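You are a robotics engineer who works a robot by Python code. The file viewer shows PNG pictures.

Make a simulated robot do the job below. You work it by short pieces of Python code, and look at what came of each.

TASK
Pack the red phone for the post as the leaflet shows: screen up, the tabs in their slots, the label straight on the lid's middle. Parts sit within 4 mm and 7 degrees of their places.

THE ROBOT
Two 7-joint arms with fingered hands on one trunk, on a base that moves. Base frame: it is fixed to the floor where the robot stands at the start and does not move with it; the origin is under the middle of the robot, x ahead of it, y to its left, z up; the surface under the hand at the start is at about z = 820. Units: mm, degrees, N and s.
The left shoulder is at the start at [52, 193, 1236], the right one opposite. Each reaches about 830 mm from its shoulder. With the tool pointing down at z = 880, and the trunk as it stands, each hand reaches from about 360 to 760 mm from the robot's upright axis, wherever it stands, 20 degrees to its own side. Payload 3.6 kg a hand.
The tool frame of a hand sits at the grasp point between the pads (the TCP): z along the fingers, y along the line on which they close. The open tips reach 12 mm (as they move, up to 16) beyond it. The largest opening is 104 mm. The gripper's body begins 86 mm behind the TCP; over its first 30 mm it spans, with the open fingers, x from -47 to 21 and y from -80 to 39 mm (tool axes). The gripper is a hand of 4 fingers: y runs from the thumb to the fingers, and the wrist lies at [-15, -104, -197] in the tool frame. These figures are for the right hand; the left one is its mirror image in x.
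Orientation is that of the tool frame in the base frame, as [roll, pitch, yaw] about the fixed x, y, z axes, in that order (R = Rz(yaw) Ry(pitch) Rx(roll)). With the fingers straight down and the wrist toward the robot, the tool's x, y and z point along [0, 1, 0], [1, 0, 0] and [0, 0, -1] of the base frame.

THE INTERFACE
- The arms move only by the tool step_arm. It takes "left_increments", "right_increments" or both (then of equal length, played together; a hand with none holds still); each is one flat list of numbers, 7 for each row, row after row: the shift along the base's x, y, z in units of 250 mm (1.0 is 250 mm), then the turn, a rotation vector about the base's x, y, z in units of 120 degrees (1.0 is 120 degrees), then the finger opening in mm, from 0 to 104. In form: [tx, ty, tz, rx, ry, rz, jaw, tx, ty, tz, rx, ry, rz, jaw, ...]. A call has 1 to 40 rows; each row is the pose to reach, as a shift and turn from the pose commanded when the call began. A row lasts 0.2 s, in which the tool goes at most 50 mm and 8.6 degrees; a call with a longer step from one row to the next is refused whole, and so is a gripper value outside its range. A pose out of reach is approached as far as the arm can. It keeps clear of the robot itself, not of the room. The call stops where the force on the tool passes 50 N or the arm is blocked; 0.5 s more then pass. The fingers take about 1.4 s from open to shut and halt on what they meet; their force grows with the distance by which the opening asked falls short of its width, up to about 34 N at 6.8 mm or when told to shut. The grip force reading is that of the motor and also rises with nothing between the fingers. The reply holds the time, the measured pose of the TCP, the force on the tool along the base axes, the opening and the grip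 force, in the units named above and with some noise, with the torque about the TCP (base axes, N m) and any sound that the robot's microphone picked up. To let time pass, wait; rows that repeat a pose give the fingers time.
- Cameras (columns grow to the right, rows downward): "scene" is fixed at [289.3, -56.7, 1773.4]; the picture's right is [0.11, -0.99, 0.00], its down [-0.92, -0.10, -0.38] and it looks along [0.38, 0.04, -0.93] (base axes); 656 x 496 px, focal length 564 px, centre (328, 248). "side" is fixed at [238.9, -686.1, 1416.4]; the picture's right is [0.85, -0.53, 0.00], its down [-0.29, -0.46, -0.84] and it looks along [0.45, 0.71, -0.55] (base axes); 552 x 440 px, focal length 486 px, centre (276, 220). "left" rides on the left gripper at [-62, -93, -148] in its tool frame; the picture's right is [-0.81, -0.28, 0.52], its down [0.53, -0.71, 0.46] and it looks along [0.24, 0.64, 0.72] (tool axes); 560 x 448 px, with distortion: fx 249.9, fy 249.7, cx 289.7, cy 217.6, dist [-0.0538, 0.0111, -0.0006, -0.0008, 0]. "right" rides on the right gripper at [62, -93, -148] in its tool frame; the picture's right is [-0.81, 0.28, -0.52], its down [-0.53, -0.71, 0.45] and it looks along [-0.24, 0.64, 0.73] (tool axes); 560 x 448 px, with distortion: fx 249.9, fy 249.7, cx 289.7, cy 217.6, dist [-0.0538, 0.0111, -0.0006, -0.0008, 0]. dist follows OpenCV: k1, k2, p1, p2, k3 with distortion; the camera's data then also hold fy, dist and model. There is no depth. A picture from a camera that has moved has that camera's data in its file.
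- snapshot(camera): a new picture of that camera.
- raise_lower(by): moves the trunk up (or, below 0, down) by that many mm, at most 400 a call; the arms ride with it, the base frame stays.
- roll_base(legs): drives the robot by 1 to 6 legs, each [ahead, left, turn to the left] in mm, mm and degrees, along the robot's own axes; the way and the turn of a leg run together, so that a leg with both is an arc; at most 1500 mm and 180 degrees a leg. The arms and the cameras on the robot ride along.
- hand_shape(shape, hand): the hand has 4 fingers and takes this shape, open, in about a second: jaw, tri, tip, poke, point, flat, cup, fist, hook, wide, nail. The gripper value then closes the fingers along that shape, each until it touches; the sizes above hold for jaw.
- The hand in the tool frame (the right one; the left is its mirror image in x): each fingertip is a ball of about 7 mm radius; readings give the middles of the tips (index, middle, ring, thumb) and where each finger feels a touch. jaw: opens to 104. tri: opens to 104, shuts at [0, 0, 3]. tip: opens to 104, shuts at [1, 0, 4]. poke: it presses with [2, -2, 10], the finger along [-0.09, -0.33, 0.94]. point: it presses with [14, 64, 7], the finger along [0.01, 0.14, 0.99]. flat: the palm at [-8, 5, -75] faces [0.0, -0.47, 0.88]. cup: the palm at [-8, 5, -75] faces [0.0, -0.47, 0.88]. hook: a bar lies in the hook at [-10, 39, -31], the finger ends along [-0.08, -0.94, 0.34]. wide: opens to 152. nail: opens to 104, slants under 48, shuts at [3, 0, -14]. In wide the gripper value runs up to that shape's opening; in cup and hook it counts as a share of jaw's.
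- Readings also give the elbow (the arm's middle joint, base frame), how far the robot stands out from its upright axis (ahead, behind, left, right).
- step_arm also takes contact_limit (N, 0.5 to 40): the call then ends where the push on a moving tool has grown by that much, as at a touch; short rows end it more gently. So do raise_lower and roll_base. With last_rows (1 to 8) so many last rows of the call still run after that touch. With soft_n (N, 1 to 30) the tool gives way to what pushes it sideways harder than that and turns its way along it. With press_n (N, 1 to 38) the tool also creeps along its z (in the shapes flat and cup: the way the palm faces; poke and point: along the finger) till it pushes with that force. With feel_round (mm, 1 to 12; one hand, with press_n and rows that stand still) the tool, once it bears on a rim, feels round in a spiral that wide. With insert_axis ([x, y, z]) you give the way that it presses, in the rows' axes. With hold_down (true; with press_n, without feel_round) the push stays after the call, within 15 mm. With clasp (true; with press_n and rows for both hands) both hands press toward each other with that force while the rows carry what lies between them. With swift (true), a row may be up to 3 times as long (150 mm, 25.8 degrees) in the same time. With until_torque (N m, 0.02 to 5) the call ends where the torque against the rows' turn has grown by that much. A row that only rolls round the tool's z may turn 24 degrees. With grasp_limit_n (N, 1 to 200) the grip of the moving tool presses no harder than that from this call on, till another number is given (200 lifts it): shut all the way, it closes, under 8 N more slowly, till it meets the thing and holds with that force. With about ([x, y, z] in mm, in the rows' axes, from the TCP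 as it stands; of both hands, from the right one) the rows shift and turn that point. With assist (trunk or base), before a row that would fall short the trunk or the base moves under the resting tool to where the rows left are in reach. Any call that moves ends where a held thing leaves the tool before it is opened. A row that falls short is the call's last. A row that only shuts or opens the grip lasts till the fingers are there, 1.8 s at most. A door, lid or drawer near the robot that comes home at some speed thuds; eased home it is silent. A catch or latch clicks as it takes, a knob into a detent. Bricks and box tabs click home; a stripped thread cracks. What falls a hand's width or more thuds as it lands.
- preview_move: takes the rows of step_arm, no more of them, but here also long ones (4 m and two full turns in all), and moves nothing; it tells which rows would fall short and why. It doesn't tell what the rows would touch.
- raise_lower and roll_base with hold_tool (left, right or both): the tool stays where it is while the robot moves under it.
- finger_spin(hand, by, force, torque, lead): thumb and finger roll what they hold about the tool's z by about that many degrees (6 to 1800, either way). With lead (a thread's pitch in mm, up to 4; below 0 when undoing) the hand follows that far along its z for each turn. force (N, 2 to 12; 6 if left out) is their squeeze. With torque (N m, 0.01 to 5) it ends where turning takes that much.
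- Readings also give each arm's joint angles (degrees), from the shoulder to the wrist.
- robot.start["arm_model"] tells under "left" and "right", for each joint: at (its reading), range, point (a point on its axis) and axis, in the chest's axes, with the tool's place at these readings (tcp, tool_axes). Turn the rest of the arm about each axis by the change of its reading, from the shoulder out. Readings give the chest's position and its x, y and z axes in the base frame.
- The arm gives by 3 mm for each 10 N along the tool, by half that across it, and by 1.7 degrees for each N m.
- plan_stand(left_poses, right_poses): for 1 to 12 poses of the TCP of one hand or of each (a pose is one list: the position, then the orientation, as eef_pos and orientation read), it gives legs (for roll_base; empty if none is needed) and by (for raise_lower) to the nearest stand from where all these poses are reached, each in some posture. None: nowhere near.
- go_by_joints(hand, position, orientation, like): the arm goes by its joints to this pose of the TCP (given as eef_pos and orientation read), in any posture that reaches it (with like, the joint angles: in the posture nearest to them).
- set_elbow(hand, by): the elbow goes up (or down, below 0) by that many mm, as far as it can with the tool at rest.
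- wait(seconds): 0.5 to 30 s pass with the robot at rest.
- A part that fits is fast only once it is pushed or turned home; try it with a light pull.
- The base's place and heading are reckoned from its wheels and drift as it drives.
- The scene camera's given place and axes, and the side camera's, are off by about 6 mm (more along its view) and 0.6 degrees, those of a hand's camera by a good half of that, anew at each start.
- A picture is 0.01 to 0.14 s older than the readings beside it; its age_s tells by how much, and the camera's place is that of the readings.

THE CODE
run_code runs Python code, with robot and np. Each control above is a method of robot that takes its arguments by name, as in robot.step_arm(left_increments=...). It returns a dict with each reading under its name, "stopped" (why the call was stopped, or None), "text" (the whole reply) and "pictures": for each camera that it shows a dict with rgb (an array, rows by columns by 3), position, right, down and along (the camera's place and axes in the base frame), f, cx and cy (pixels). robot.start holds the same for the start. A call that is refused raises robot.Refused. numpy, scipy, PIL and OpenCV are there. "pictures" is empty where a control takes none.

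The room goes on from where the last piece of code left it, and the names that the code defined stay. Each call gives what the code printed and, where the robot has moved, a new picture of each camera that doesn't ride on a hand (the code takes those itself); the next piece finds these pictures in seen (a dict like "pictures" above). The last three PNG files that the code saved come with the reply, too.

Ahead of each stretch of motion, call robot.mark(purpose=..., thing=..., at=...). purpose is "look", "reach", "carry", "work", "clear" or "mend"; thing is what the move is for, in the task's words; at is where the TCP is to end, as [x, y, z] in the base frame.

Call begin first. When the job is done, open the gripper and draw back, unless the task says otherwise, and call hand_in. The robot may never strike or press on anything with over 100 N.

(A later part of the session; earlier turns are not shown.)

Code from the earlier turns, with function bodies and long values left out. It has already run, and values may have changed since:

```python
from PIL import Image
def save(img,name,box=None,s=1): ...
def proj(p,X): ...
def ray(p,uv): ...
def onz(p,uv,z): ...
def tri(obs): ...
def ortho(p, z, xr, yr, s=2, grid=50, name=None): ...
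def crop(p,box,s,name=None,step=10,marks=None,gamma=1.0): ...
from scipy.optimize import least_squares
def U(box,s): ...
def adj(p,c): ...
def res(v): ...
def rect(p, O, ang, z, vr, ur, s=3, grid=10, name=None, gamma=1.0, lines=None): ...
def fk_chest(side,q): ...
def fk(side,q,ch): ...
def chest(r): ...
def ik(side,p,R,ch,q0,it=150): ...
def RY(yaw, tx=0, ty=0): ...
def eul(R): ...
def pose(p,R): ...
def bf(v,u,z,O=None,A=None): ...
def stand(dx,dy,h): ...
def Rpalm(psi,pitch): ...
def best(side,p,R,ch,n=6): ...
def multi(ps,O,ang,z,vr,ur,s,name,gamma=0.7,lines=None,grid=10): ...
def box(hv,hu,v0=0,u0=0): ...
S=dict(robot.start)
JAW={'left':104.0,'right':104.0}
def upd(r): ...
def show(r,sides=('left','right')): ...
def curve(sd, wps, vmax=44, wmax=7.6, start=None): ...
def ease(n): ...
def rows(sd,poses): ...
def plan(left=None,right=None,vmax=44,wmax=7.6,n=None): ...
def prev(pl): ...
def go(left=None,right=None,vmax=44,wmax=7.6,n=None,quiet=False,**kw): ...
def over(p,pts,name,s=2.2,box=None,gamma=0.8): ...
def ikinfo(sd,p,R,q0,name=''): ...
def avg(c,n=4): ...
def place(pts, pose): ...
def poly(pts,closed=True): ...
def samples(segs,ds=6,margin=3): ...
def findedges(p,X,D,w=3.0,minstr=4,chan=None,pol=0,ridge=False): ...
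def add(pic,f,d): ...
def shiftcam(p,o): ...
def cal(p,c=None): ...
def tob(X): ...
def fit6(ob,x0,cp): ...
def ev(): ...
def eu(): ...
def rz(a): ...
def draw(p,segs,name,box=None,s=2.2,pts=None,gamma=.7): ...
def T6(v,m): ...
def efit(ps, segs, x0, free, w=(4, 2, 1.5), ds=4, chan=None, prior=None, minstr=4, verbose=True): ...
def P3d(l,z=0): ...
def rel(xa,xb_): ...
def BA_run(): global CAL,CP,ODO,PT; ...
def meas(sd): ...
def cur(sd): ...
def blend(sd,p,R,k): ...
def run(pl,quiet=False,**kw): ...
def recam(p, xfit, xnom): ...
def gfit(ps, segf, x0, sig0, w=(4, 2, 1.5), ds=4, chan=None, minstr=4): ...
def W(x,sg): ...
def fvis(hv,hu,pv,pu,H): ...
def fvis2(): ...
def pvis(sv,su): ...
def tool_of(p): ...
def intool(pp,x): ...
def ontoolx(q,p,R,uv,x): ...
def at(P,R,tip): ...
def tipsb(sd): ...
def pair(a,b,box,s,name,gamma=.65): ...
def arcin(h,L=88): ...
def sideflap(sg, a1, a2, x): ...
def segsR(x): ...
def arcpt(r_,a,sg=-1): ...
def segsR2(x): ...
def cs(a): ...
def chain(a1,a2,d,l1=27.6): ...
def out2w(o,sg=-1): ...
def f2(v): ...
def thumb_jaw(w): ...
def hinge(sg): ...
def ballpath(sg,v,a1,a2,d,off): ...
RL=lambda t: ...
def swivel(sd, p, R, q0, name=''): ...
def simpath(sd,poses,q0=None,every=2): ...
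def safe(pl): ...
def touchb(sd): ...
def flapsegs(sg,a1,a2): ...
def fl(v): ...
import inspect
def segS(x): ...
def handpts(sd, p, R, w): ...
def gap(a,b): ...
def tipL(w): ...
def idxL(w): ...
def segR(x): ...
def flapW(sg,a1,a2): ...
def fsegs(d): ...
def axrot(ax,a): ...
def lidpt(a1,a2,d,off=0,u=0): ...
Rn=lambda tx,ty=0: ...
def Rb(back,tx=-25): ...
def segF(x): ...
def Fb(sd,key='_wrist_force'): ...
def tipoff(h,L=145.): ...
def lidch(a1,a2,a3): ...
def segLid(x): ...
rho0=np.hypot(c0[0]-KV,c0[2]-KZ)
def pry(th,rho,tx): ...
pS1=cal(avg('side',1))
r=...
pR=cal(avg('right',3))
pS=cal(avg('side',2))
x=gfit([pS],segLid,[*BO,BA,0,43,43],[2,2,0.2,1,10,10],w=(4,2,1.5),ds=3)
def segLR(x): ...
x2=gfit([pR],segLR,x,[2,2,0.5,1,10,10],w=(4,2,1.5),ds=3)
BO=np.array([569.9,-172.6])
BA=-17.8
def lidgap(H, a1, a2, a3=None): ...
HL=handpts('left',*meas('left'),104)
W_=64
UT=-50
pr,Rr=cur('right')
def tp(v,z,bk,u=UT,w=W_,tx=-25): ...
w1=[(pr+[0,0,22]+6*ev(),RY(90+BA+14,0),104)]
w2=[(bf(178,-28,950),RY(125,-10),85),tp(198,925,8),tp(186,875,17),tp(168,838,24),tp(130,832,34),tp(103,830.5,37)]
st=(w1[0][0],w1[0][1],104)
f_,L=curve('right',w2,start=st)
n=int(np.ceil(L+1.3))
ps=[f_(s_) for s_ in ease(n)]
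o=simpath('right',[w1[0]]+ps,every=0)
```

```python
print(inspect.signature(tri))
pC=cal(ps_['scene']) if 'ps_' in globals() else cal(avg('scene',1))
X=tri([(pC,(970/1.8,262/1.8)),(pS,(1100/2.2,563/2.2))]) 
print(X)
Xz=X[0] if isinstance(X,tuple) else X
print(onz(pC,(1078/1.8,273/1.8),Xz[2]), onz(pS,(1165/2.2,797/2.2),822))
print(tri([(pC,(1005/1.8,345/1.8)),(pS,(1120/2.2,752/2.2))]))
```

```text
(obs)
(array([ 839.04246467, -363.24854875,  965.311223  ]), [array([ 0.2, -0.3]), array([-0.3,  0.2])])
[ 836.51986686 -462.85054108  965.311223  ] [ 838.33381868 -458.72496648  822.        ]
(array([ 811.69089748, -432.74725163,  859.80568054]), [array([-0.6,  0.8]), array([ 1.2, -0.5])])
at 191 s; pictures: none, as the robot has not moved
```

```python
w2=[(bf(182,-28,952),RY(125,-10),85),tp(203,926,6),tp(196,875,12),tp(184,840,16),tp(155,833,26),tp(125,831,35),tp(103,830.5,38)]
f_,L=curve('right',w2,start=st); n=int(np.ceil(L+1.3)); ps=[f_(s_) for s_ in ease(n)]
o=simpath('right',[w1[0]]+ps,every=0)
for x_,oo in list(zip(ps,o[1:]))[8:]:
    H=handpts('right',*x_); a=43
    while lidgap(H,0,a)[0]<0 and a<100: a+=1
    print(tob(x_[0]+x_[1]@thumb_jaw(x_[2])).round(),'gap',lidgap(H,0,43),'lid to',a,lidgap(H,0,a)[1],'zmin',round((H[0][:,2]-H[1]).min()),'wrist',(x_[0]+x_[1]@[-15,-104,-197]).round(),round(oo[1],3),oo[0].round(),oo[2].round())
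```

```text
[188. -58. 934.] gap (13.7, 36) lid to 43 36 zmin 925 wrist [ 690. -404. 1101.] 0.0 [ 53.  28. -12.  86.  75. -75. -43.] [ 415. -432. 1016.]
[197. -54. 930.] gap (15.6, 36) lid to 43 36 zmin 922 wrist [ 712. -417. 1090.] 0.0 [ 57.  27. -12.  77.  82. -78. -53.] [ 430. -426. 1024.]
[203. -50. 926.] gap (17.7, 36) lid to 43 36 zmin 918 wrist [ 732. -427. 1078.] 0.0 [ 61.  25. -13.  67.  87. -83. -64.] [ 446. -419. 1035.]
[198. -50. 888.] gap (11.0, 41) lid to 43 41 zmin 880 wrist [ 741. -430. 1036.] 0.0 [ 62.  23. -13.  58.  88. -84. -68.] [ 452. -408. 1034.]
[188. -50. 846.] gap (9.5, 5) lid to 43 5 zmin 838 wrist [ 741. -430.  990.] 0.001 [ 62.  21. -14.  48.  88. -84. -74.] [ 457. -397. 1033.]
[167. -50. 835.] gap (2.0, 7) lid to 43 7 zmin 826 wrist [ 738. -430.  971.] 0.0 [ 62.  20. -14.  44.  89. -86. -71.] [ 457. -392. 1032.]
[144. -50. 832.] gap (-8.8, 60) lid to 49 60 zmin 823 wrist [ 733. -428.  958.] 0.0 [ 61.  20. -14.  43.  91. -88. -66.] [ 454. -390. 1028.]
[121. -50. 831.] gap (-15.6, 60) lid to 53 59 zmin 822 wrist [ 723. -425.  947.] 0.0 [ 58.  20. -14.  45.  92. -90. -61.] [ 444. -391. 1018.]
[103. -50. 830.] gap (-16.6, 43) lid to 58 41 zmin 822 wrist [ 710. -420.  942.] 0.0 [ 55.  21. -14.  51.  93. -90. -57.] [ 429. -394. 1006.]
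at 191 s; pictures: none, as the robot has not moved
```

```python
robot.mark(purpose='reach',thing='back wall of the box',at=[float(v) for v in tp(103,830.5,38)[0]])
r=go(right=[(w1[0][0],w1[0][1],80)],quiet=True)
r=upd(robot.hand_shape(shape='jaw',hand='right')); JAW['right']=104
r=run(plan(right=w2[:5]),quiet=True); tipsb('right'); print(r['stopped'],Fb('right'))
if not r['stopped']:
    r=run({'right':[tp(143,832,30),tp(131,831.3,34),tp(119,831,36.5),tp(108,830.7,38),tp(100,830.5,38)]},contact_limit=5); tipsb('right'); touchb('right'); print(Fb('right'))
pR=cal(avg('right',1)); pS=cal(avg('side',1))
crop(pR,(0,0,560,448),2,'a.png',gamma=.65,step=20); crop(pS,(260,220,440,380),6,'b.png',gamma=.7)
```

```text
right thumb [155.1 -50.7 832.9] index [162.9  20.2 863.1]
None [-0.3  0.1 -0.2]
t 201.7 stopped stopped in row 5 (right hand): the force on the tool changed by as much as was asked; the commanded pose now lies on the row's line, as far along as the tool got
  right [671.6, -221.0, 845.2] [155.3, -38.3, 162.0] F [0.7, 0.0, 2.1] M [-0.06, 0.06, -0.03] w 65.2 0.1 
     q [53.7, 19.9, -11.8, 52.2, 91.0, -91.0, -55.9] elb [425.6, -391.2, 1004.3] tips [[5.6, 38.4, 4.3], [-11.5, 39.1, 3.2], [-26.4, 39.2, -0.3], [0.6, -39.2, 2.8]]
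  > left_still pressing with: 18
  > left_touch: [[-10.7, 59.1, 8.8], -, -, [-0.2, -63.6, 7.7]]
  > right_touch: [-, -, -, [-4.4, -42.3, 11.4]]
  > right joints allow a turn about the tool's z of: [180.0, -20.0]
  > stops so far: 1
  > stopped in row 5 (right hand): the force on the tool changed by as much as was asked; the commanded pose now lies on the row's line, as far along as the tool got
right thumb [ 99.3 -49.4 830.7] index [114.9  21.7 858.2]
touch [ 97.6 -48.6 820.5]
[0.7 0.2 2.1]
at 203 s; pictures: scene, side, a.png, b.png
```

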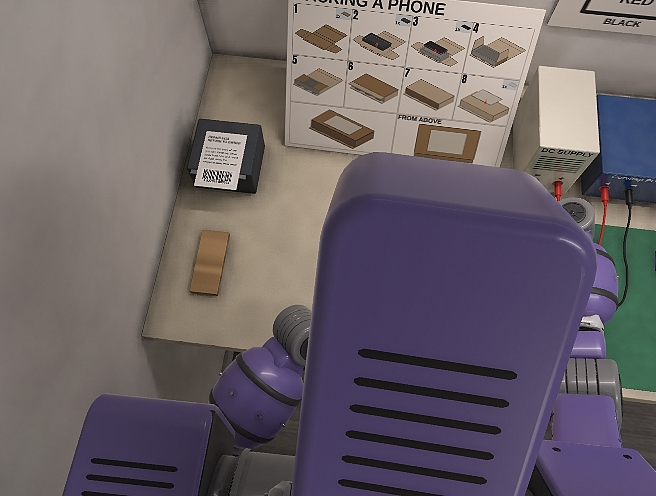

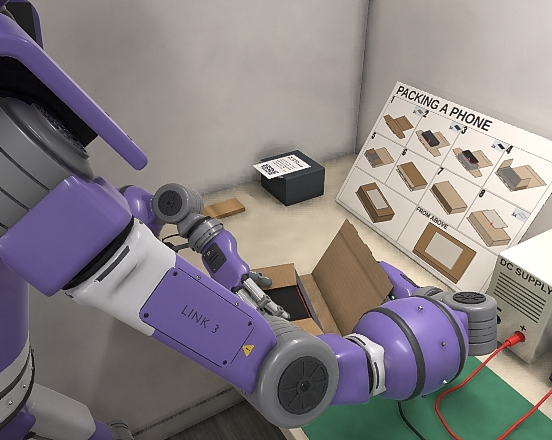

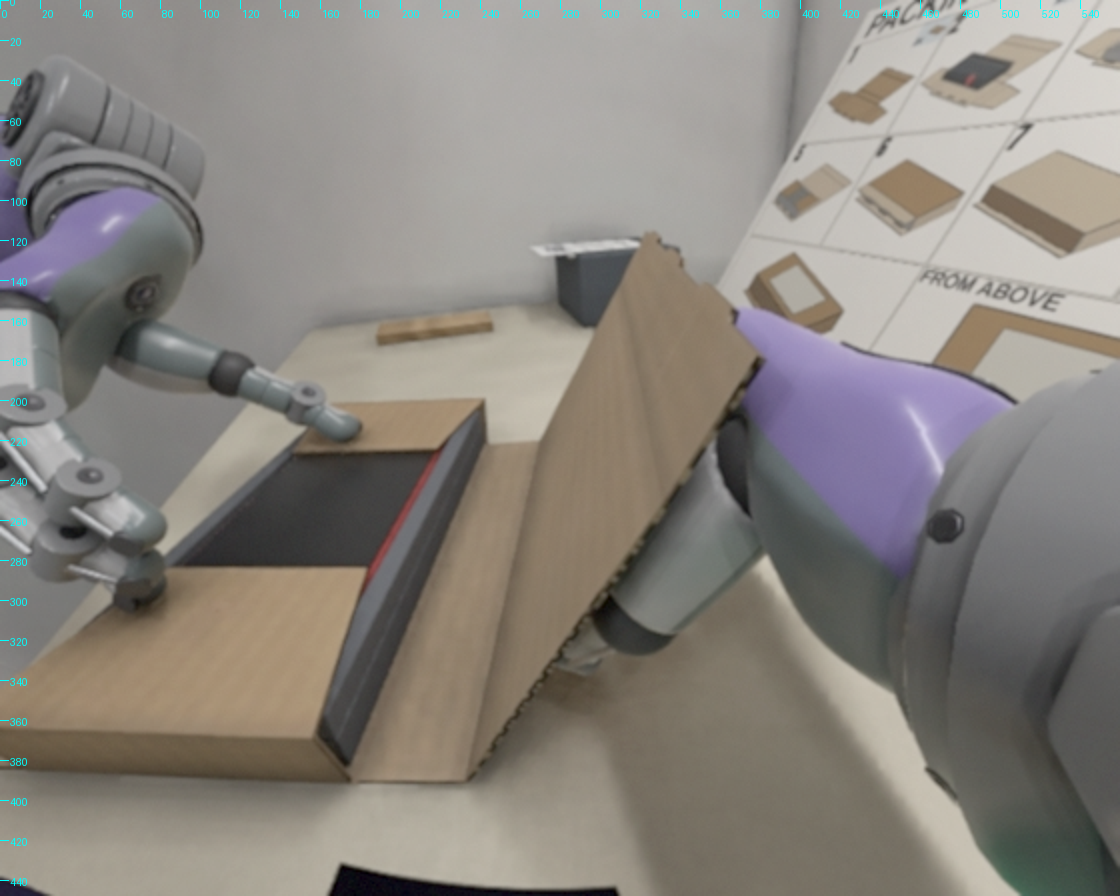

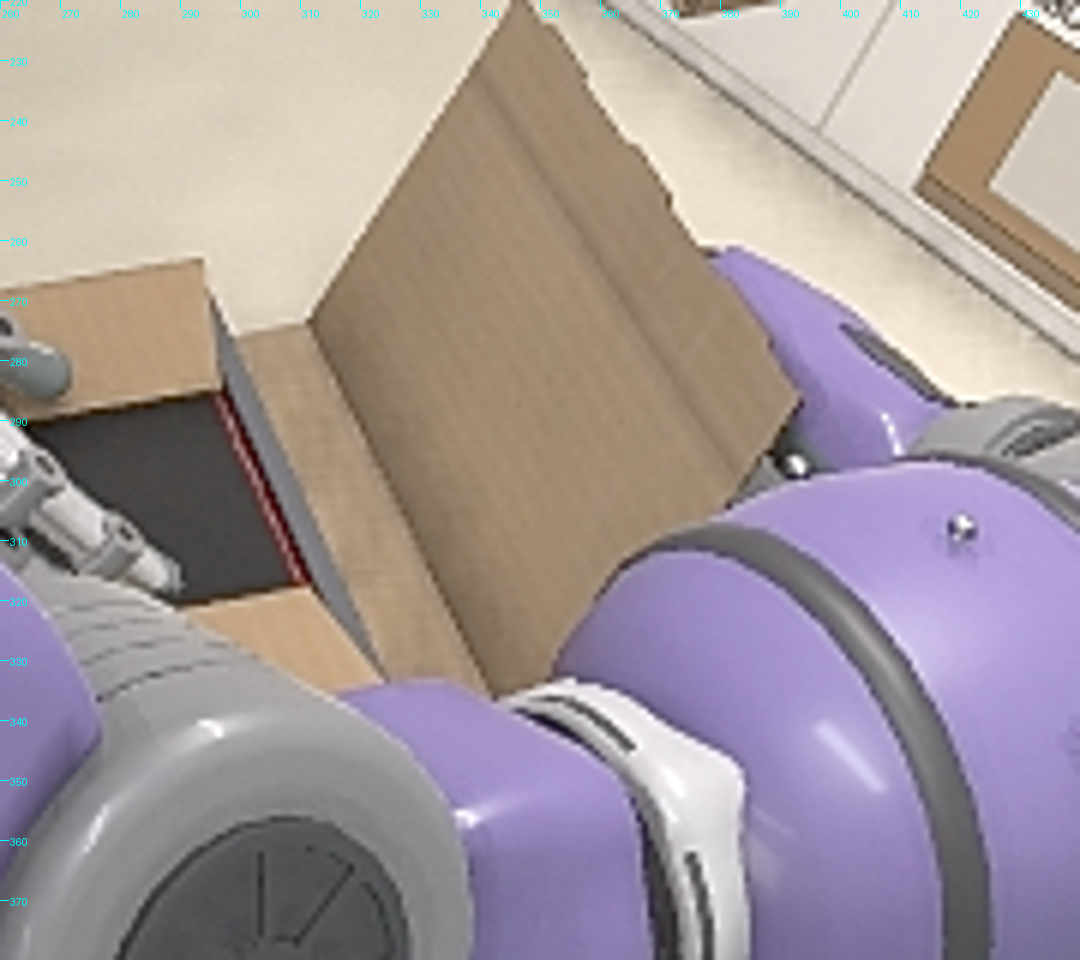

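```python
robot.mark(purpose='work',thing='back wall of the box',at=[float(v) for v in tp(56,852,0)[0]])
r=run({'right':[tp(97.5,832.2,37),tp(94.5,832.5,35.5),tp(92,833,34),tp(89.5,833.8,32.5),tp(87.5,834.8,31)]}); tipsb('right'); touchb('right'); print(Fb('right'),Fb('left'))
pR=cal(avg('right',2))
crop(pR,(0,80,420,420),3,'a.png',gamma=.65,step=20)
def segLR2(x):
    f=lambda k,u,dz=0: bf(k[0],u,k[1]+dz,x[:2],x[2]); k,k1,k2,k3=lidch(*x[3:6])
    return [[(f(k3,95.8),f(k2,95.8)),(f(k2,95.8),f(k1,95.8)),(f(k1,-95.8,-.5),f(k,-95.8,-.5)),(f(k,-95.8,-.8),f(k-[70,0],-95.8,-.8))]]
```

```text
t 205.6 stopped None
  right [658.9, -219.6, 850.3] [155.1, -30.4, 162.3] F [5.2, -0.1, 1.4] M [-0.07, -0.1, 0.16] w 63.2 0.0 
     q [46.3, 21.8, -10.3, 66.8, 90.0, -87.3, -55.4] elb [393.4, -403.9, 985.4] tips [[5.6, 38.4, 4.3], [-11.5, 39.1, 3.2], [-26.4, 39.2, -0.3], [-4.1, -40.8, 3.3]]
  > left_still pressing with: 18
  > left_touch: [[-9.5, 59.3, 9.0], -, -, [-0.1, -64.2, 6.8]]
  > right_touch: [[12.5, 38.2, 6.2], -, -, [1.1, -42.0, 5.4]]
  > right joints allow a turn about the tool's z of: [210.0, -40.0]
  > stops so far: 1
right thumb [ 92.5 -53.2 830.8] index [100.4  19.1 863.7]
touch [ 93.6  19.7 865.6]
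touch [ 86.8 -53.4 831.4]
[5.  1.5 1.4] [-2.7 -0.7 19.6]
at 207 s; pictures: scene, side, a.png
```

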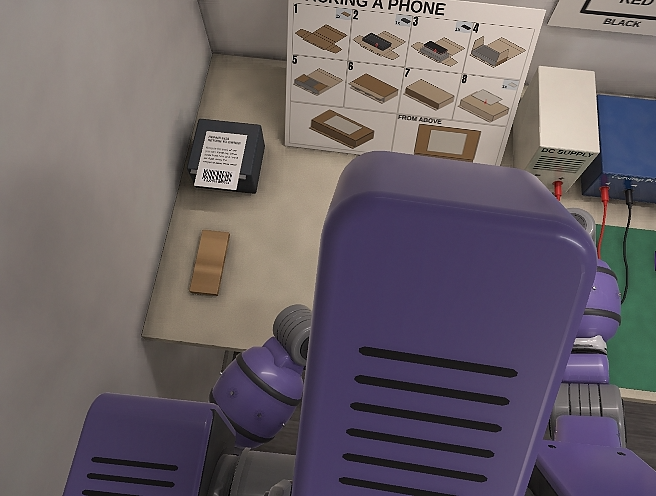

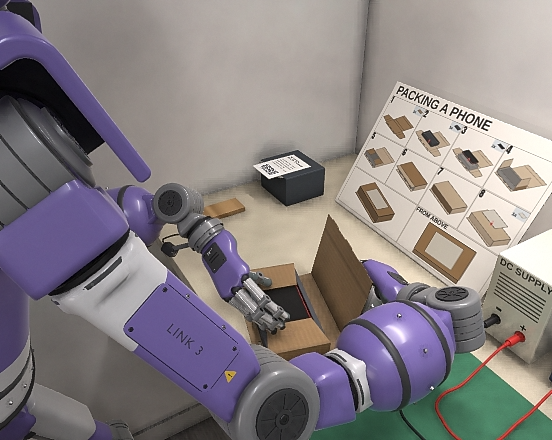

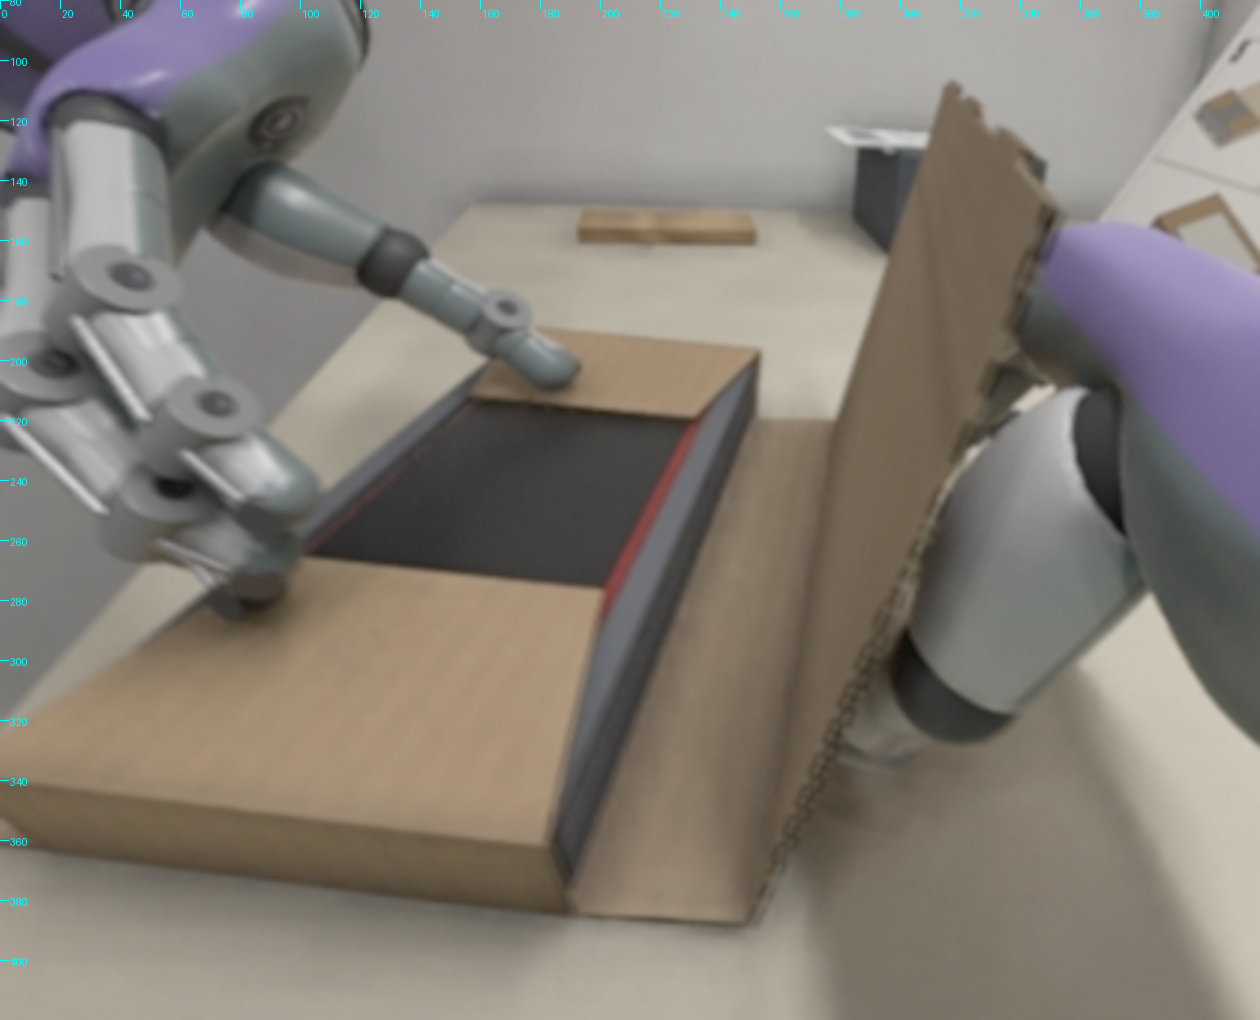

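```python
def tq(v,z,bk,dy=-5,u=UT,w=W_,tx=-25):
    R=rz(dy)@Rb(bk,tx); return (at(bf(v,u,z),R,thumb_jaw(w)),R,w)
ps=[tq(86,836.5,34,-3),tq(84.8,840,35),tq(83.3,843.3,34),tq(81.6,846.5,33),tq(79.6,849.6,31),tq(77.4,852.3,28),tq(77.4,852.3,28)]
r=run({'right':ps}); tipsb('right'); touchb('right'); print(Fb('right'),Fb('left'))
pR=cal(avg('right',2))
crop(pR,(0,80,420,420),3,'a.png',gamma=.65,step=20)
```

```text
t 211.1 stopped None
  right [649.6, -216.7, 867.4] [155.1, -27.8, 157.6] F [2.6, -3.2, 0.5] M [-0.1, -0.02, 0.15] w 63.8 0.1 
     q [39.8, 23.5, -7.5, 80.3, 88.8, -82.6, -48.3] elb [365.2, -410.5, 973.4] tips [[5.6, 38.4, 4.3], [-11.5, 39.1, 3.2], [-26.4, 39.2, -0.3], [2.7, -40.5, 2.5]]
  > left_still pressing with: 18
  > left_touch: [[-8.5, 57.7, 10.4], -, -, [-1.2, -62.5, 8.3]]
  > right_touch: [-, -, -, [8.0, -45.9, 11.0]]
  > right joints allow a turn about the tool's z of: [220.0, -80.0]
  > stops so far: 1
right thumb [ 75.1 -52.3 851.6] index [ 93.1  18.8 880.9]
touch [ 65.7 -52.8 845.2]
[ 3.5 -2.3  0.5] [-3.1 -0.4 17.8]
at 213 s; pictures: scene, side, a.png
```

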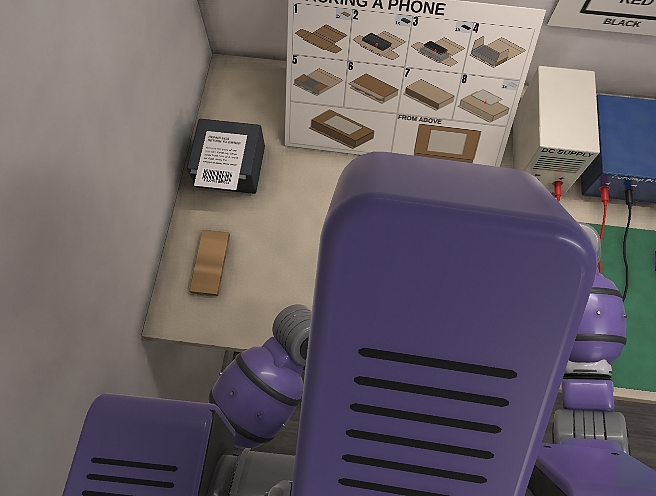

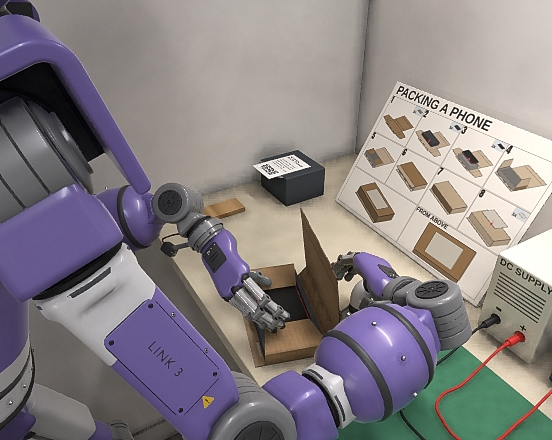

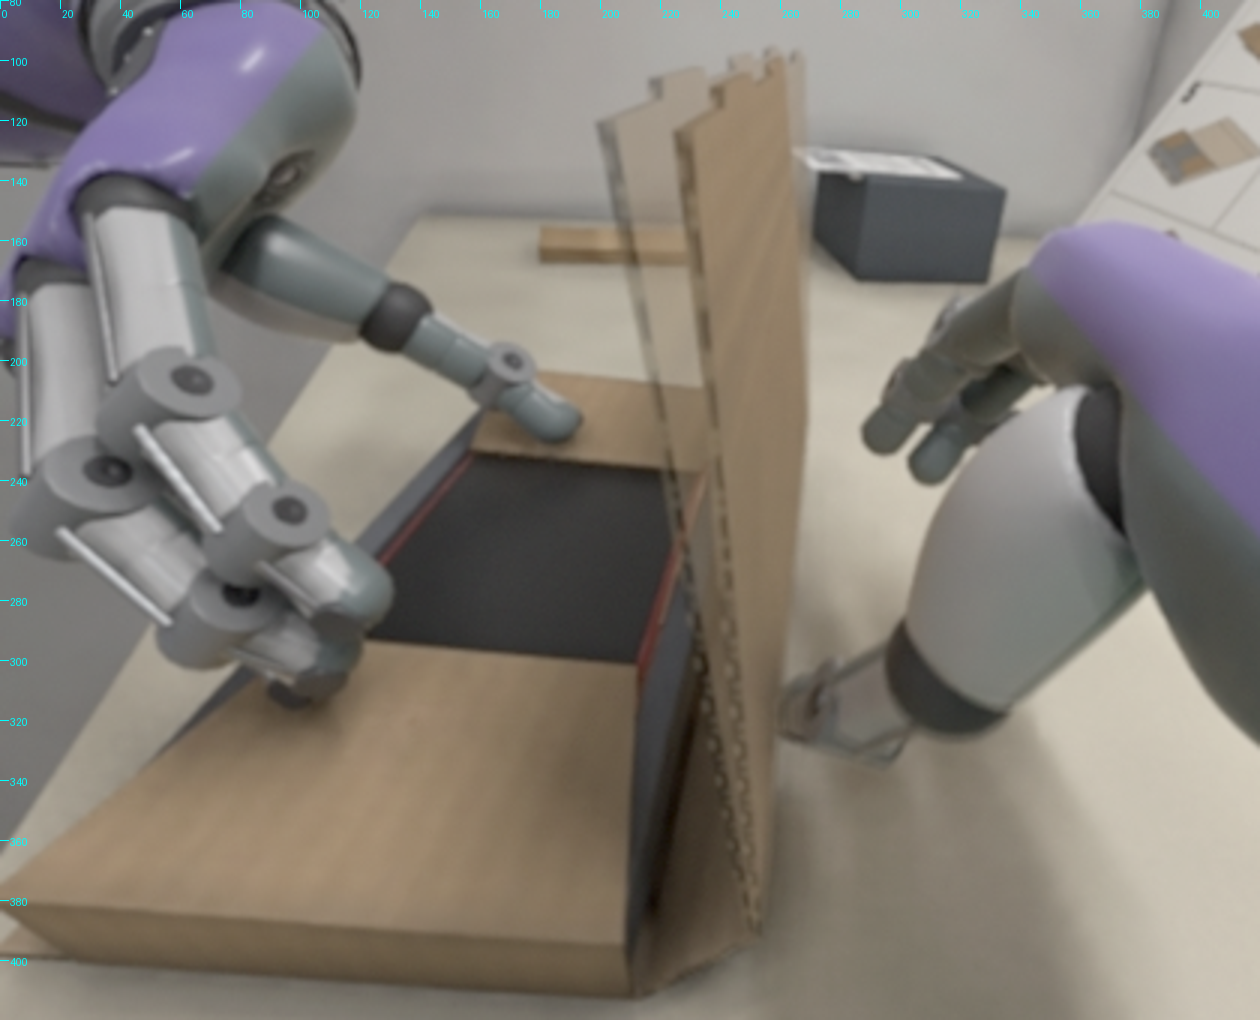

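```python
P=[]
for i in range(3):
    r=upd(robot.snapshot(camera='right')); p=dict(r['pictures']['right']); p['cam']='right'; P.append(cal(p))
    print(S['t'],S['right_fingertips'][3],S.get('right_touch'),Fb('right'))
ims=[crop(p,(150,80,350,430),2.4,None,gamma=.65,step=20) for p in P]
im=Image.new('RGB',(sum(i.width for i in ims),ims[0].height)); 
for k,i in enumerate(ims): im.paste(i,(k*i.width,0))
im.save('a.png')
```

```text
211.1 [2.7, -40.5, 2.5] [None, None, None, [8.0, -45.9, 11.0]] [ 3.5 -2.3  0.5]
211.1 [2.7, -40.5, 2.5] [None, None, None, [8.0, -45.9, 11.0]] [ 3.5 -2.3  0.5]
211.1 [2.7, -40.5, 2.5] [None, None, None, [8.0, -45.9, 11.0]] [ 3.5 -2.3  0.5]
at 216 s; pictures: a.png
```

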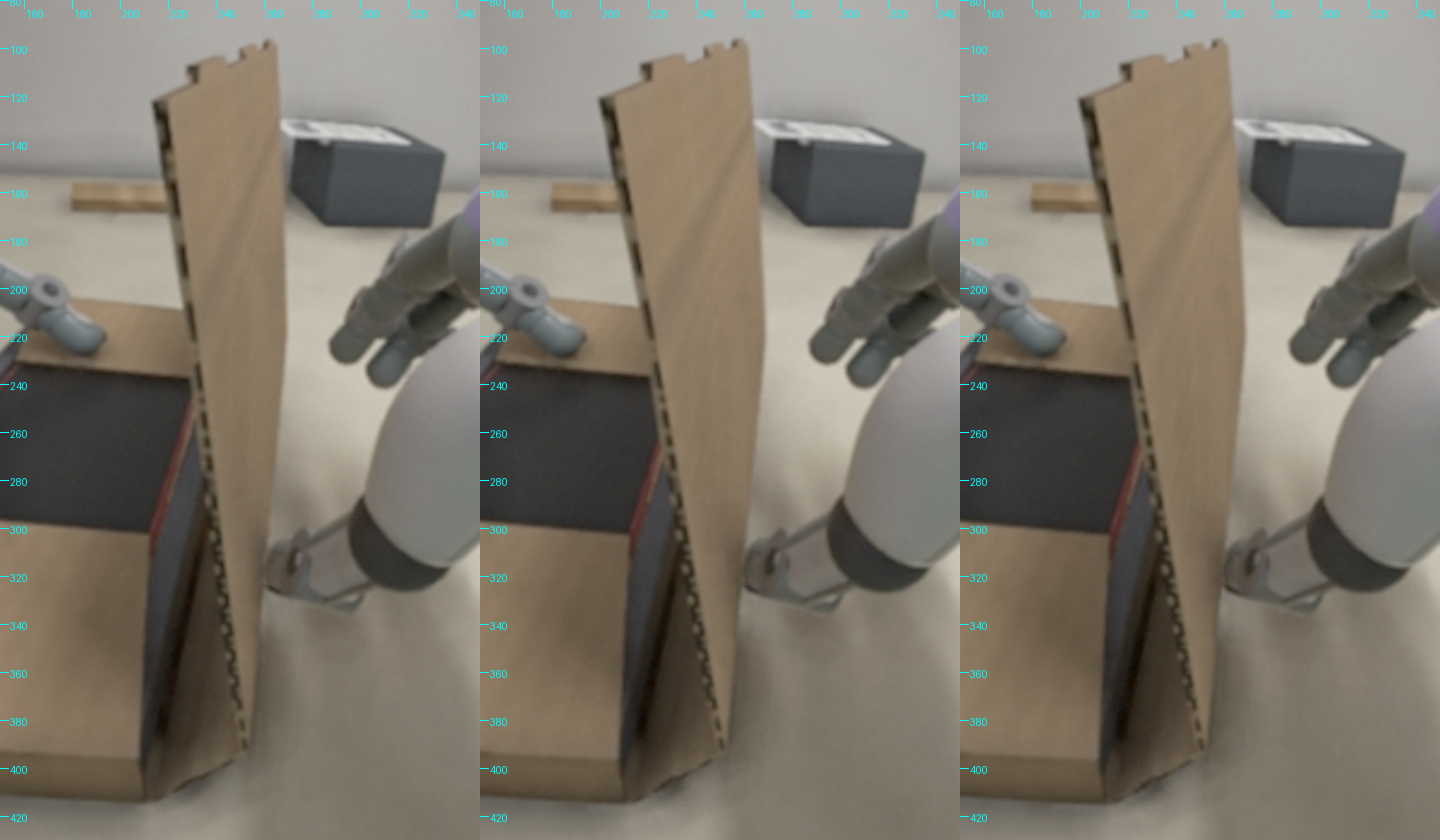

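```python
def onu(p,uv,u):
    o=np.array(p['position']); d=onz(p,uv,o[2]-100)-o if (onz(p,uv,o[2]-100) is not None) else None
    o_=tob(o); d_=tob(o+d)-o_; t=(u-o_[1])/d_[1]; return o_+t*d_
for uv in((212.5,413.3),(252.9,393.3),(201.3,121.7)): print(onu(P[1],uv,-95.8).round(1))
print(onu(P[0],(150+155/2.4,80+102/2.4),-95.8).round(1))
```

```text
[ 46.2 -95.8 819.4]
[ 67.2 -95.8 841.7]
[ 45.8 -95.8 971. ]
[ 49.2 -95.8 971.1]
at 216 s; pictures: none, as the robot has not moved
```

```python
ps=[tq(73.5,854.2,27),tq(68.5,855.6,26),tq(63.5,856.2,25),tq(59.5,856.2,25),tq(56.5,856,25),tq(54.8,855.8,25),tq(54.8,855.8,25)]
r=run({'right':ps}); tipsb('right'); touchb('right'); print(Fb('right'),Fb('left')); tipsb('left')
pR=cal(avg('right',1))
crop(pR,(0,60,420,448),3,'a.png',gamma=.65,step=20)
```

```text
t 219.8 stopped None
  right [628.4, -208.4, 874.4] [155.0, -25.0, 157.1] F [4.4, -2.0, 8.0] M [-0.25, 0.12, 0.15] w 62.2 0.1 
     q [34.3, 24.5, -6.5, 89.9, 87.6, -80.3, -45.8] elb [336.7, -416.6, 967.7] tips [[5.6, 38.4, 4.3], [-11.5, 39.1, 3.2], [-26.4, 39.2, -0.3], [0.6, -38.4, 3.1]]
  > left_still pressing with: 18
  > left_touch: [[-10.2, 58.9, 10.0], -, -, [-0.5, -62.7, 8.2]]
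  > right_touch: [-, -, -, [3.6, -42.9, 10.5]]
  > right joints allow a turn about the tool's z of: [200.0, -130.0]
  > stops so far: 1
right thumb [ 55.1 -48.8 857.4] index [ 70.   20.3 887.9]
touch [ 48.7 -49.2 850.9]
[ 4.8 -0.6  8. ] [-3.4 -0.6 17.5]
left thumb [-11.5  55.7 855.5] index [-28.6 -52.5 855.7]
at 221 s; pictures: scene, side, a.png
```

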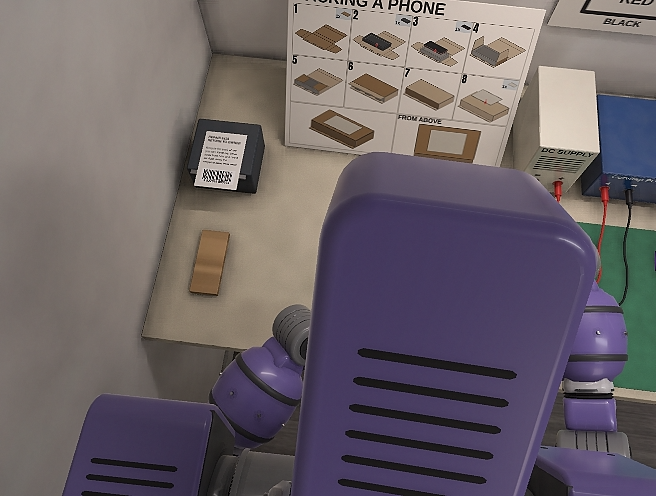

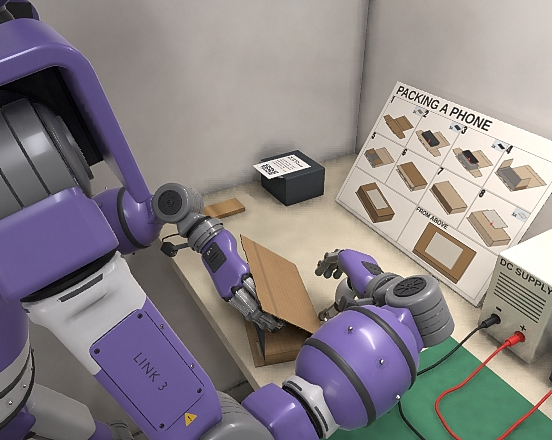

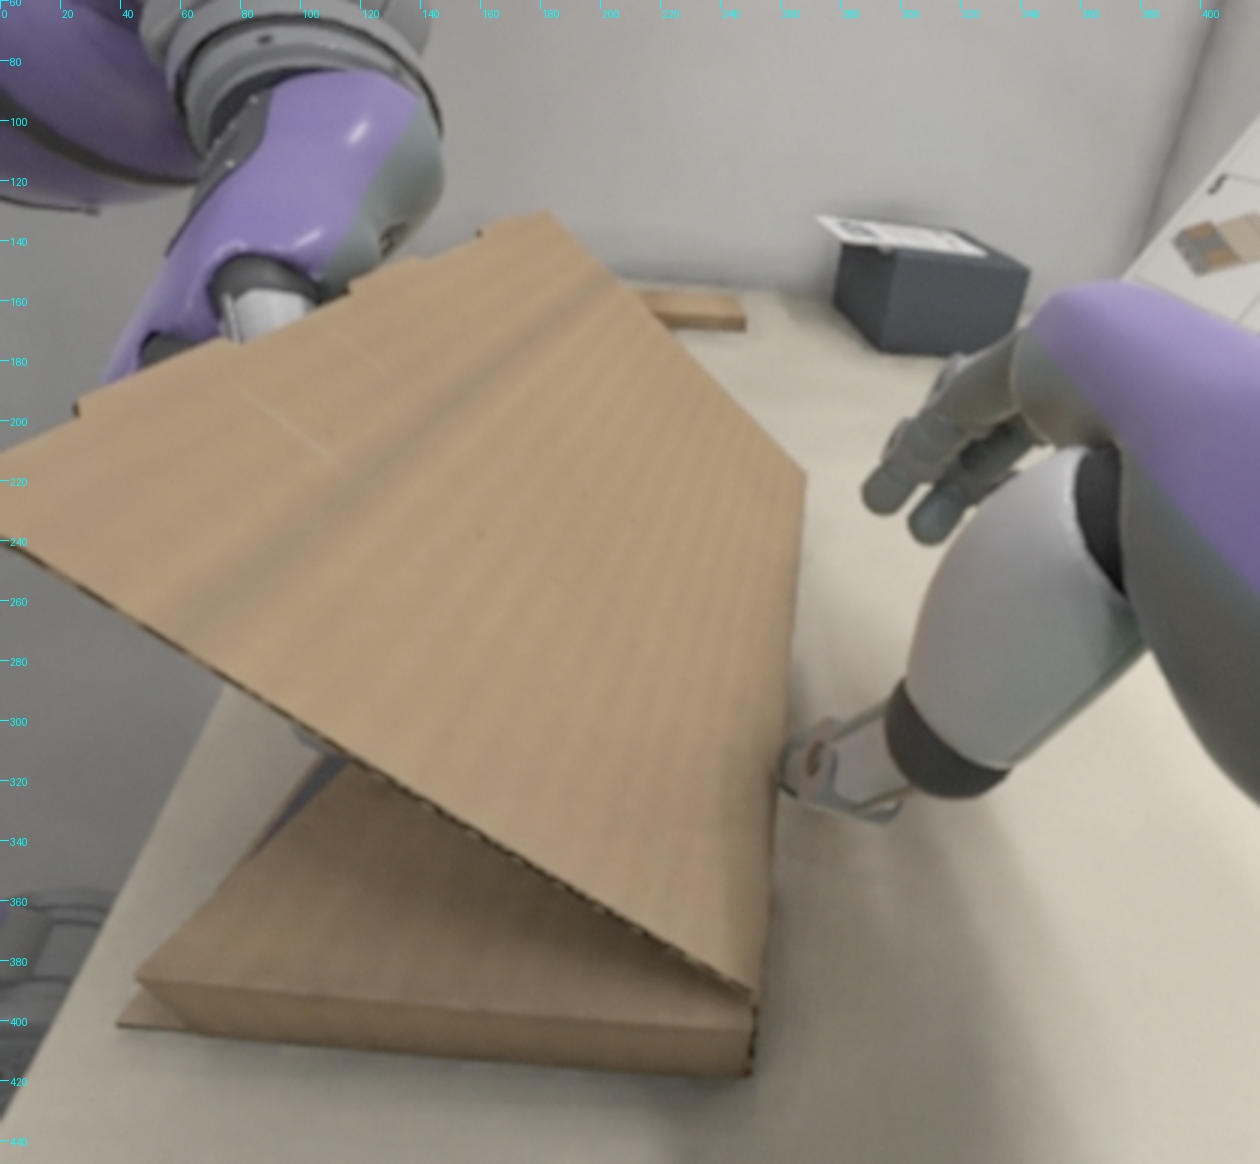

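```python
b=U((0,60),3)
for uv in(b(748,1075),b(755,998),b(0,538),b(118,1024)): print(onu(pR,uv,-95.8).round(1))
ps=[tq(55,861,24),tq(52.5,869,22,-4.5,-51,60),tq(43,880,18,-4,-53,54),tq(29,892,13,-3,-55,46),tq(15,903,8,-2,-57,38),tq(4,909.5,4,-1,-58,32),tq(1,911,2,0,-58,30)]
print([gap(handpts('right',*x_),handpts('left',*meas('left'),104))[0] for x_ in ps])
robot.mark(purpose='work',thing='lid of the box',at=[float(v) for v in ps[-1][0]])
r=run({'right':ps}); tipsb('right'); touchb('right'); print(Fb('right'),Fb('left')); tipsb('left')
pR=cal(avg('right',1)); pL=cal(avg('left',1))
crop(pR,(0,60,420,448),2.6,'a.png',gamma=.65,step=20); crop(pL,(100,80,500,448),2.6,'b.png',gamma=.65,step=20)
```

```text
[ 48.2 -95.8 823.9]
[ 46.6 -95.8 851.8]
[-42.8 -95.8 932.4]
[-59.5 -95.8 830.3]
[np.float64(50.5), np.float64(46.0), np.float64(35.1), np.float64(22.4), np.float64(15.2), np.float64(12.7), np.float64(12.0)]
t 223.4 stopped None
  right [558.1, -209.7, 920.4] [154.8, -2.1, 162.2] F [-0.1, 0.0, -0.2] M [0.0, 0.0, 0.0] w 28.0 0.1 
     q [17.3, 30.1, -0.3, 121.0, 83.1, -74.6, -51.0] elb [254.3, -448.3, 964.8] tips [[6.7, 19.2, 3.5], [-11.0, 21.9, 4.8], [-26.6, 22.3, 0.3], [-0.5, -17.7, 1.4]]
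  > left_still pressing with: 18
  > left_touch: [[-10.2, 57.8, 9.9], -, -, [-0.9, -62.5, 7.4]]
  > right_touch: [-, -, -, [4.0, -20.2, 12.7]]
  > right joints allow a turn about the tool's z of: [70.0, -180.0]
  > stops so far: 1
right thumb [ 3.000e-01 -5.440e+01  9.116e+02] index [ -6.4 -20.1 925.7]
touch [ -4.6 -51.8 900.5]
[-0.1 -0.  -0.2] [-2.5 -0.1 17.3]
left thumb [-12.9  55.6 856.7] index [-29.1 -51.2 853.8]
at 225 s; pictures: scene, side, a.png, b.png
```

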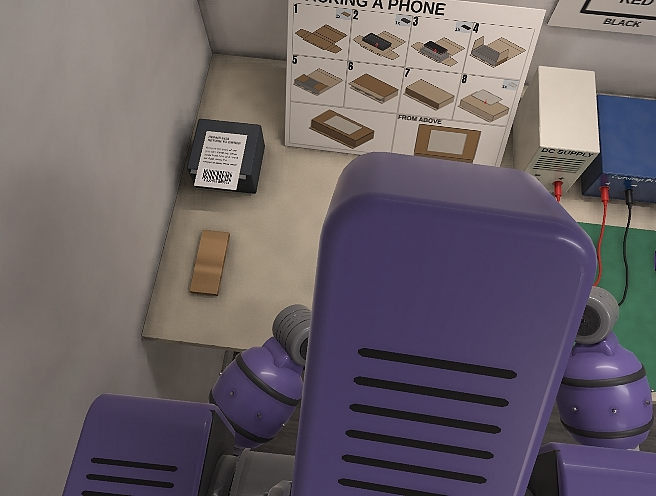

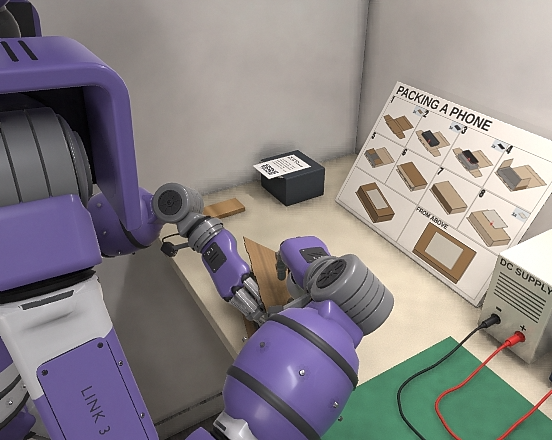

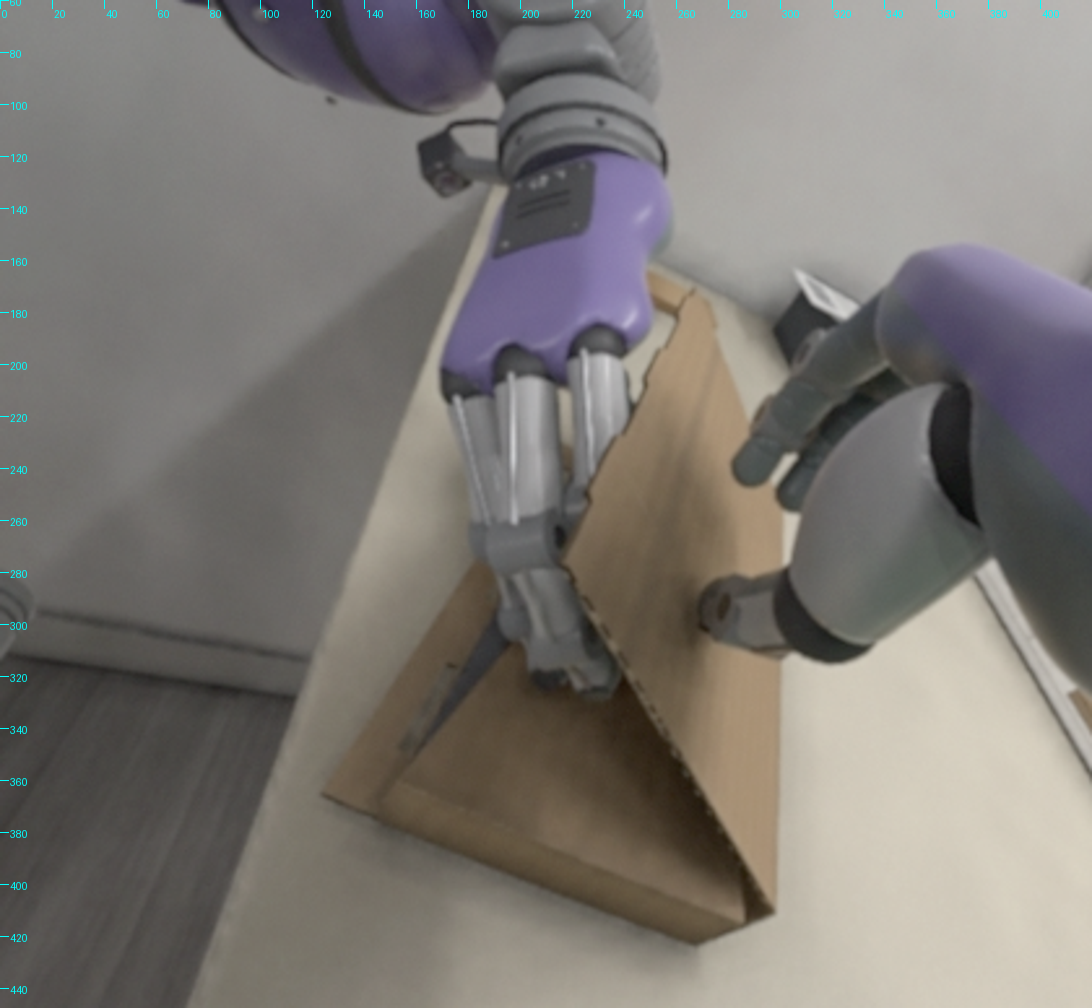

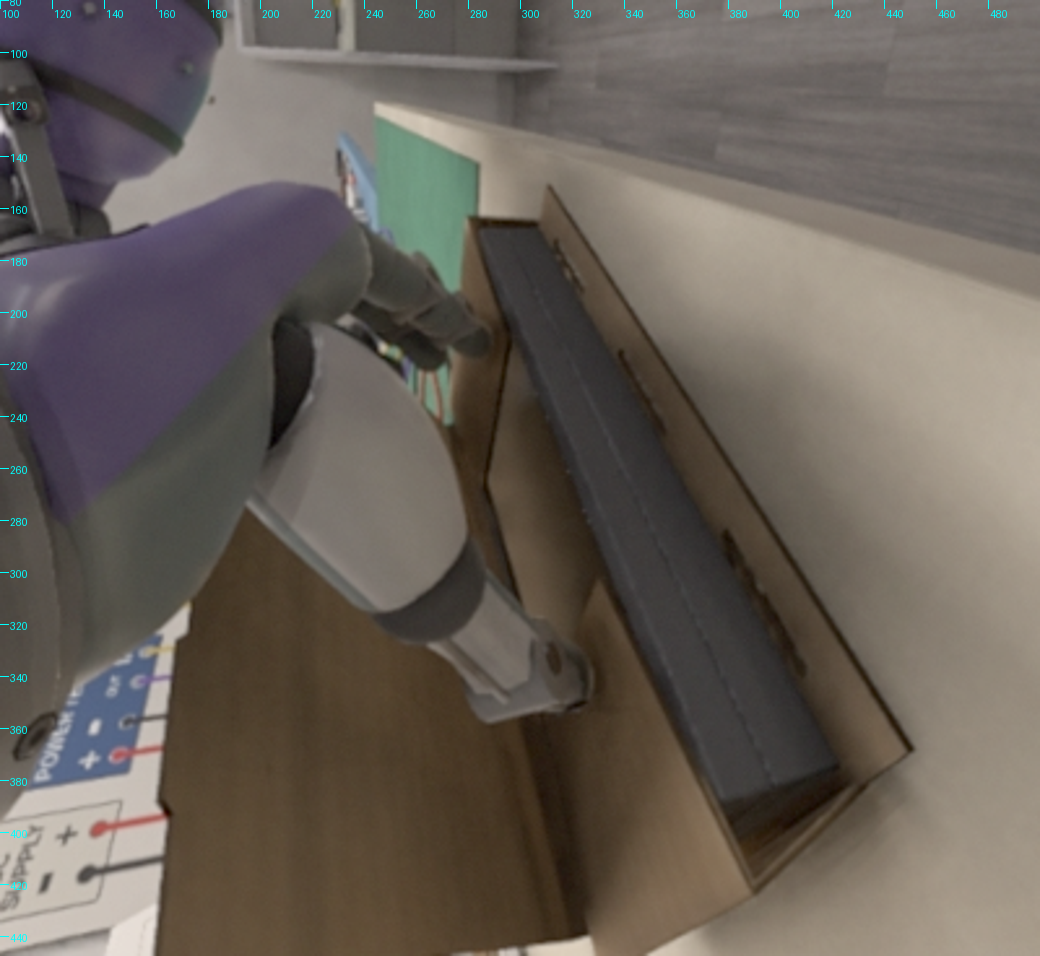

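```python
bR=U((0,60),2.6); bL=U((100,80),2.6)
def boxpts(x):
    f=lambda v,u,z: bf(v,u,z,x[:2],x[2]); k,k1,k2,k3=lidch(x[3],x[4],x[4])
    kr=95.8+27.6*np.cos(np.radians(x[5])); kzr=821.6+27.6*np.sin(np.radians(x[5])); kl=95.8+27.6*np.cos(np.radians(x[6])); kzl=821.6+27.6*np.sin(np.radians(x[6]))
    return dict(lipR=f(-63.9,-95.8,821),lipL=f(-63.9,95.8,821),hbR=f(50.7,-95.8,820.3),kinkR=f(k1[0],-95.8,k1[1]),topR=f(k3[0],-95.8,k3[1]),topL=f(k3[0],95.8,k3[1]),kfR=f(-49.7,-kr,kzr),kbR=f(49.7,-kr,kzr),kfL=f(-49.7,kl,kzl))
ob=[(pR,bR(321,795),'lipR'),(pR,bR(696,945),'hbR'),(pR,bR(775,912),'kinkR'),(pR,bR(563,560),'topR'),(pR,bR(694,289),'topL'),(pR,bR(745,922),'kbR'),(pL,bL(913,749),'lipL'),(pL,bL(548,186),'lipR'),(pL,bL(754,891),'kfL'),(pL,bL(469,217),'kfR')]
s=least_squares(lambda x:np.concatenate([proj(p,boxpts(x)[k])-np.array(o) for p,o,k in ob]),[*BO,BA,70,138,80,80]); print(s.x.round(1),s.fun.round(1)); print(tob([*s.x[:2],0]))
```

```text
[ 569.2 -170.2  -18.8   73.6  142.8   80.5   71.1] [-0.3 -0.9  0.1 -0.8  1.3  0.  -0.1  0.1 -0.3 -1.5  0.1 -0.3 -1.  -0.1
 -0.5 -0.4 -0.4  0.3 -1.2 -1. ]
[-1.38343598  2.08947103  0.        ]
at 225 s; pictures: none, as the robot has not moved
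```

```python
BO=np.array([569.2,-170.2]); BA=-18.8
pl_,Rl_=meas('left'); tipc=pl_+Rl_@np.array([0,0,3.]); print(tob(tipc), lidgap(handpts('left',pl_,Rl_,104),73.6,142.8))
def lx(dv,dz,dty,du=0,dyaw=0,w=104):
    R=rz(dyaw)@axrot(eu(),-dty)@Rl_; return (at(tipc+dv*ev()+du*eu()+[0,0,dz],R,np.array([0,0,3.])),R,w)
ex=[lx(-1,3.5,2),lx(-6,7,4),lx(-17,12,4),lx(-36,23,1),lx(-55,38,-5,3),lx(-66,57,-12,8,3)]
for x_ in ex: print(eul(x_[1]).round() if callable(eul) else '',lidgap(handpts('left',*x_),73.6,142.8),gap(handpts('left',*x_),handpts('right',*meas('right'),30)))
o=simpath('left',ex,every=2)
RW=lambda tx=0,ty=0,dy=0: RY(90+BA+dy,tx,ty)
w2=[(bf(-62,25,960),RY(BA+28,0,24),104),(bf(-25,45,935),RY(BA+65,4,6),104),(bf(-2,48,895),RW(8),104)]
f_,L=curve('left',w2,start=ex[-1]); n=int(np.ceil(L+1)); ps2=[f_(s_) for s_ in np.linspace(0,1,n+1)[1:]]
o2=simpath('left',ps2,q0=o[-1][0],every=1)
prev({'left':ex+ps2})
```

```text
[-18.18455044  -1.82925571 856.9333626 ] (0.0, 33)
Traceback (most recent call last):
  File "code108", line 6, in <module>
    for x_ in ex: print(eul(x_[1]).round() if callable(eul) else '',lidgap(handpts('left',*x_),73.6,142.8),gap(handpts('left',*x_),handpts('right',*meas('right'),30)))
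                        ^^^^^^^^^^^^^^^^
AttributeError: 'list' object has no attribute 'round'. Did you mean: 'count'?
at 225 s; pictures: none, as the robot has not moved
```

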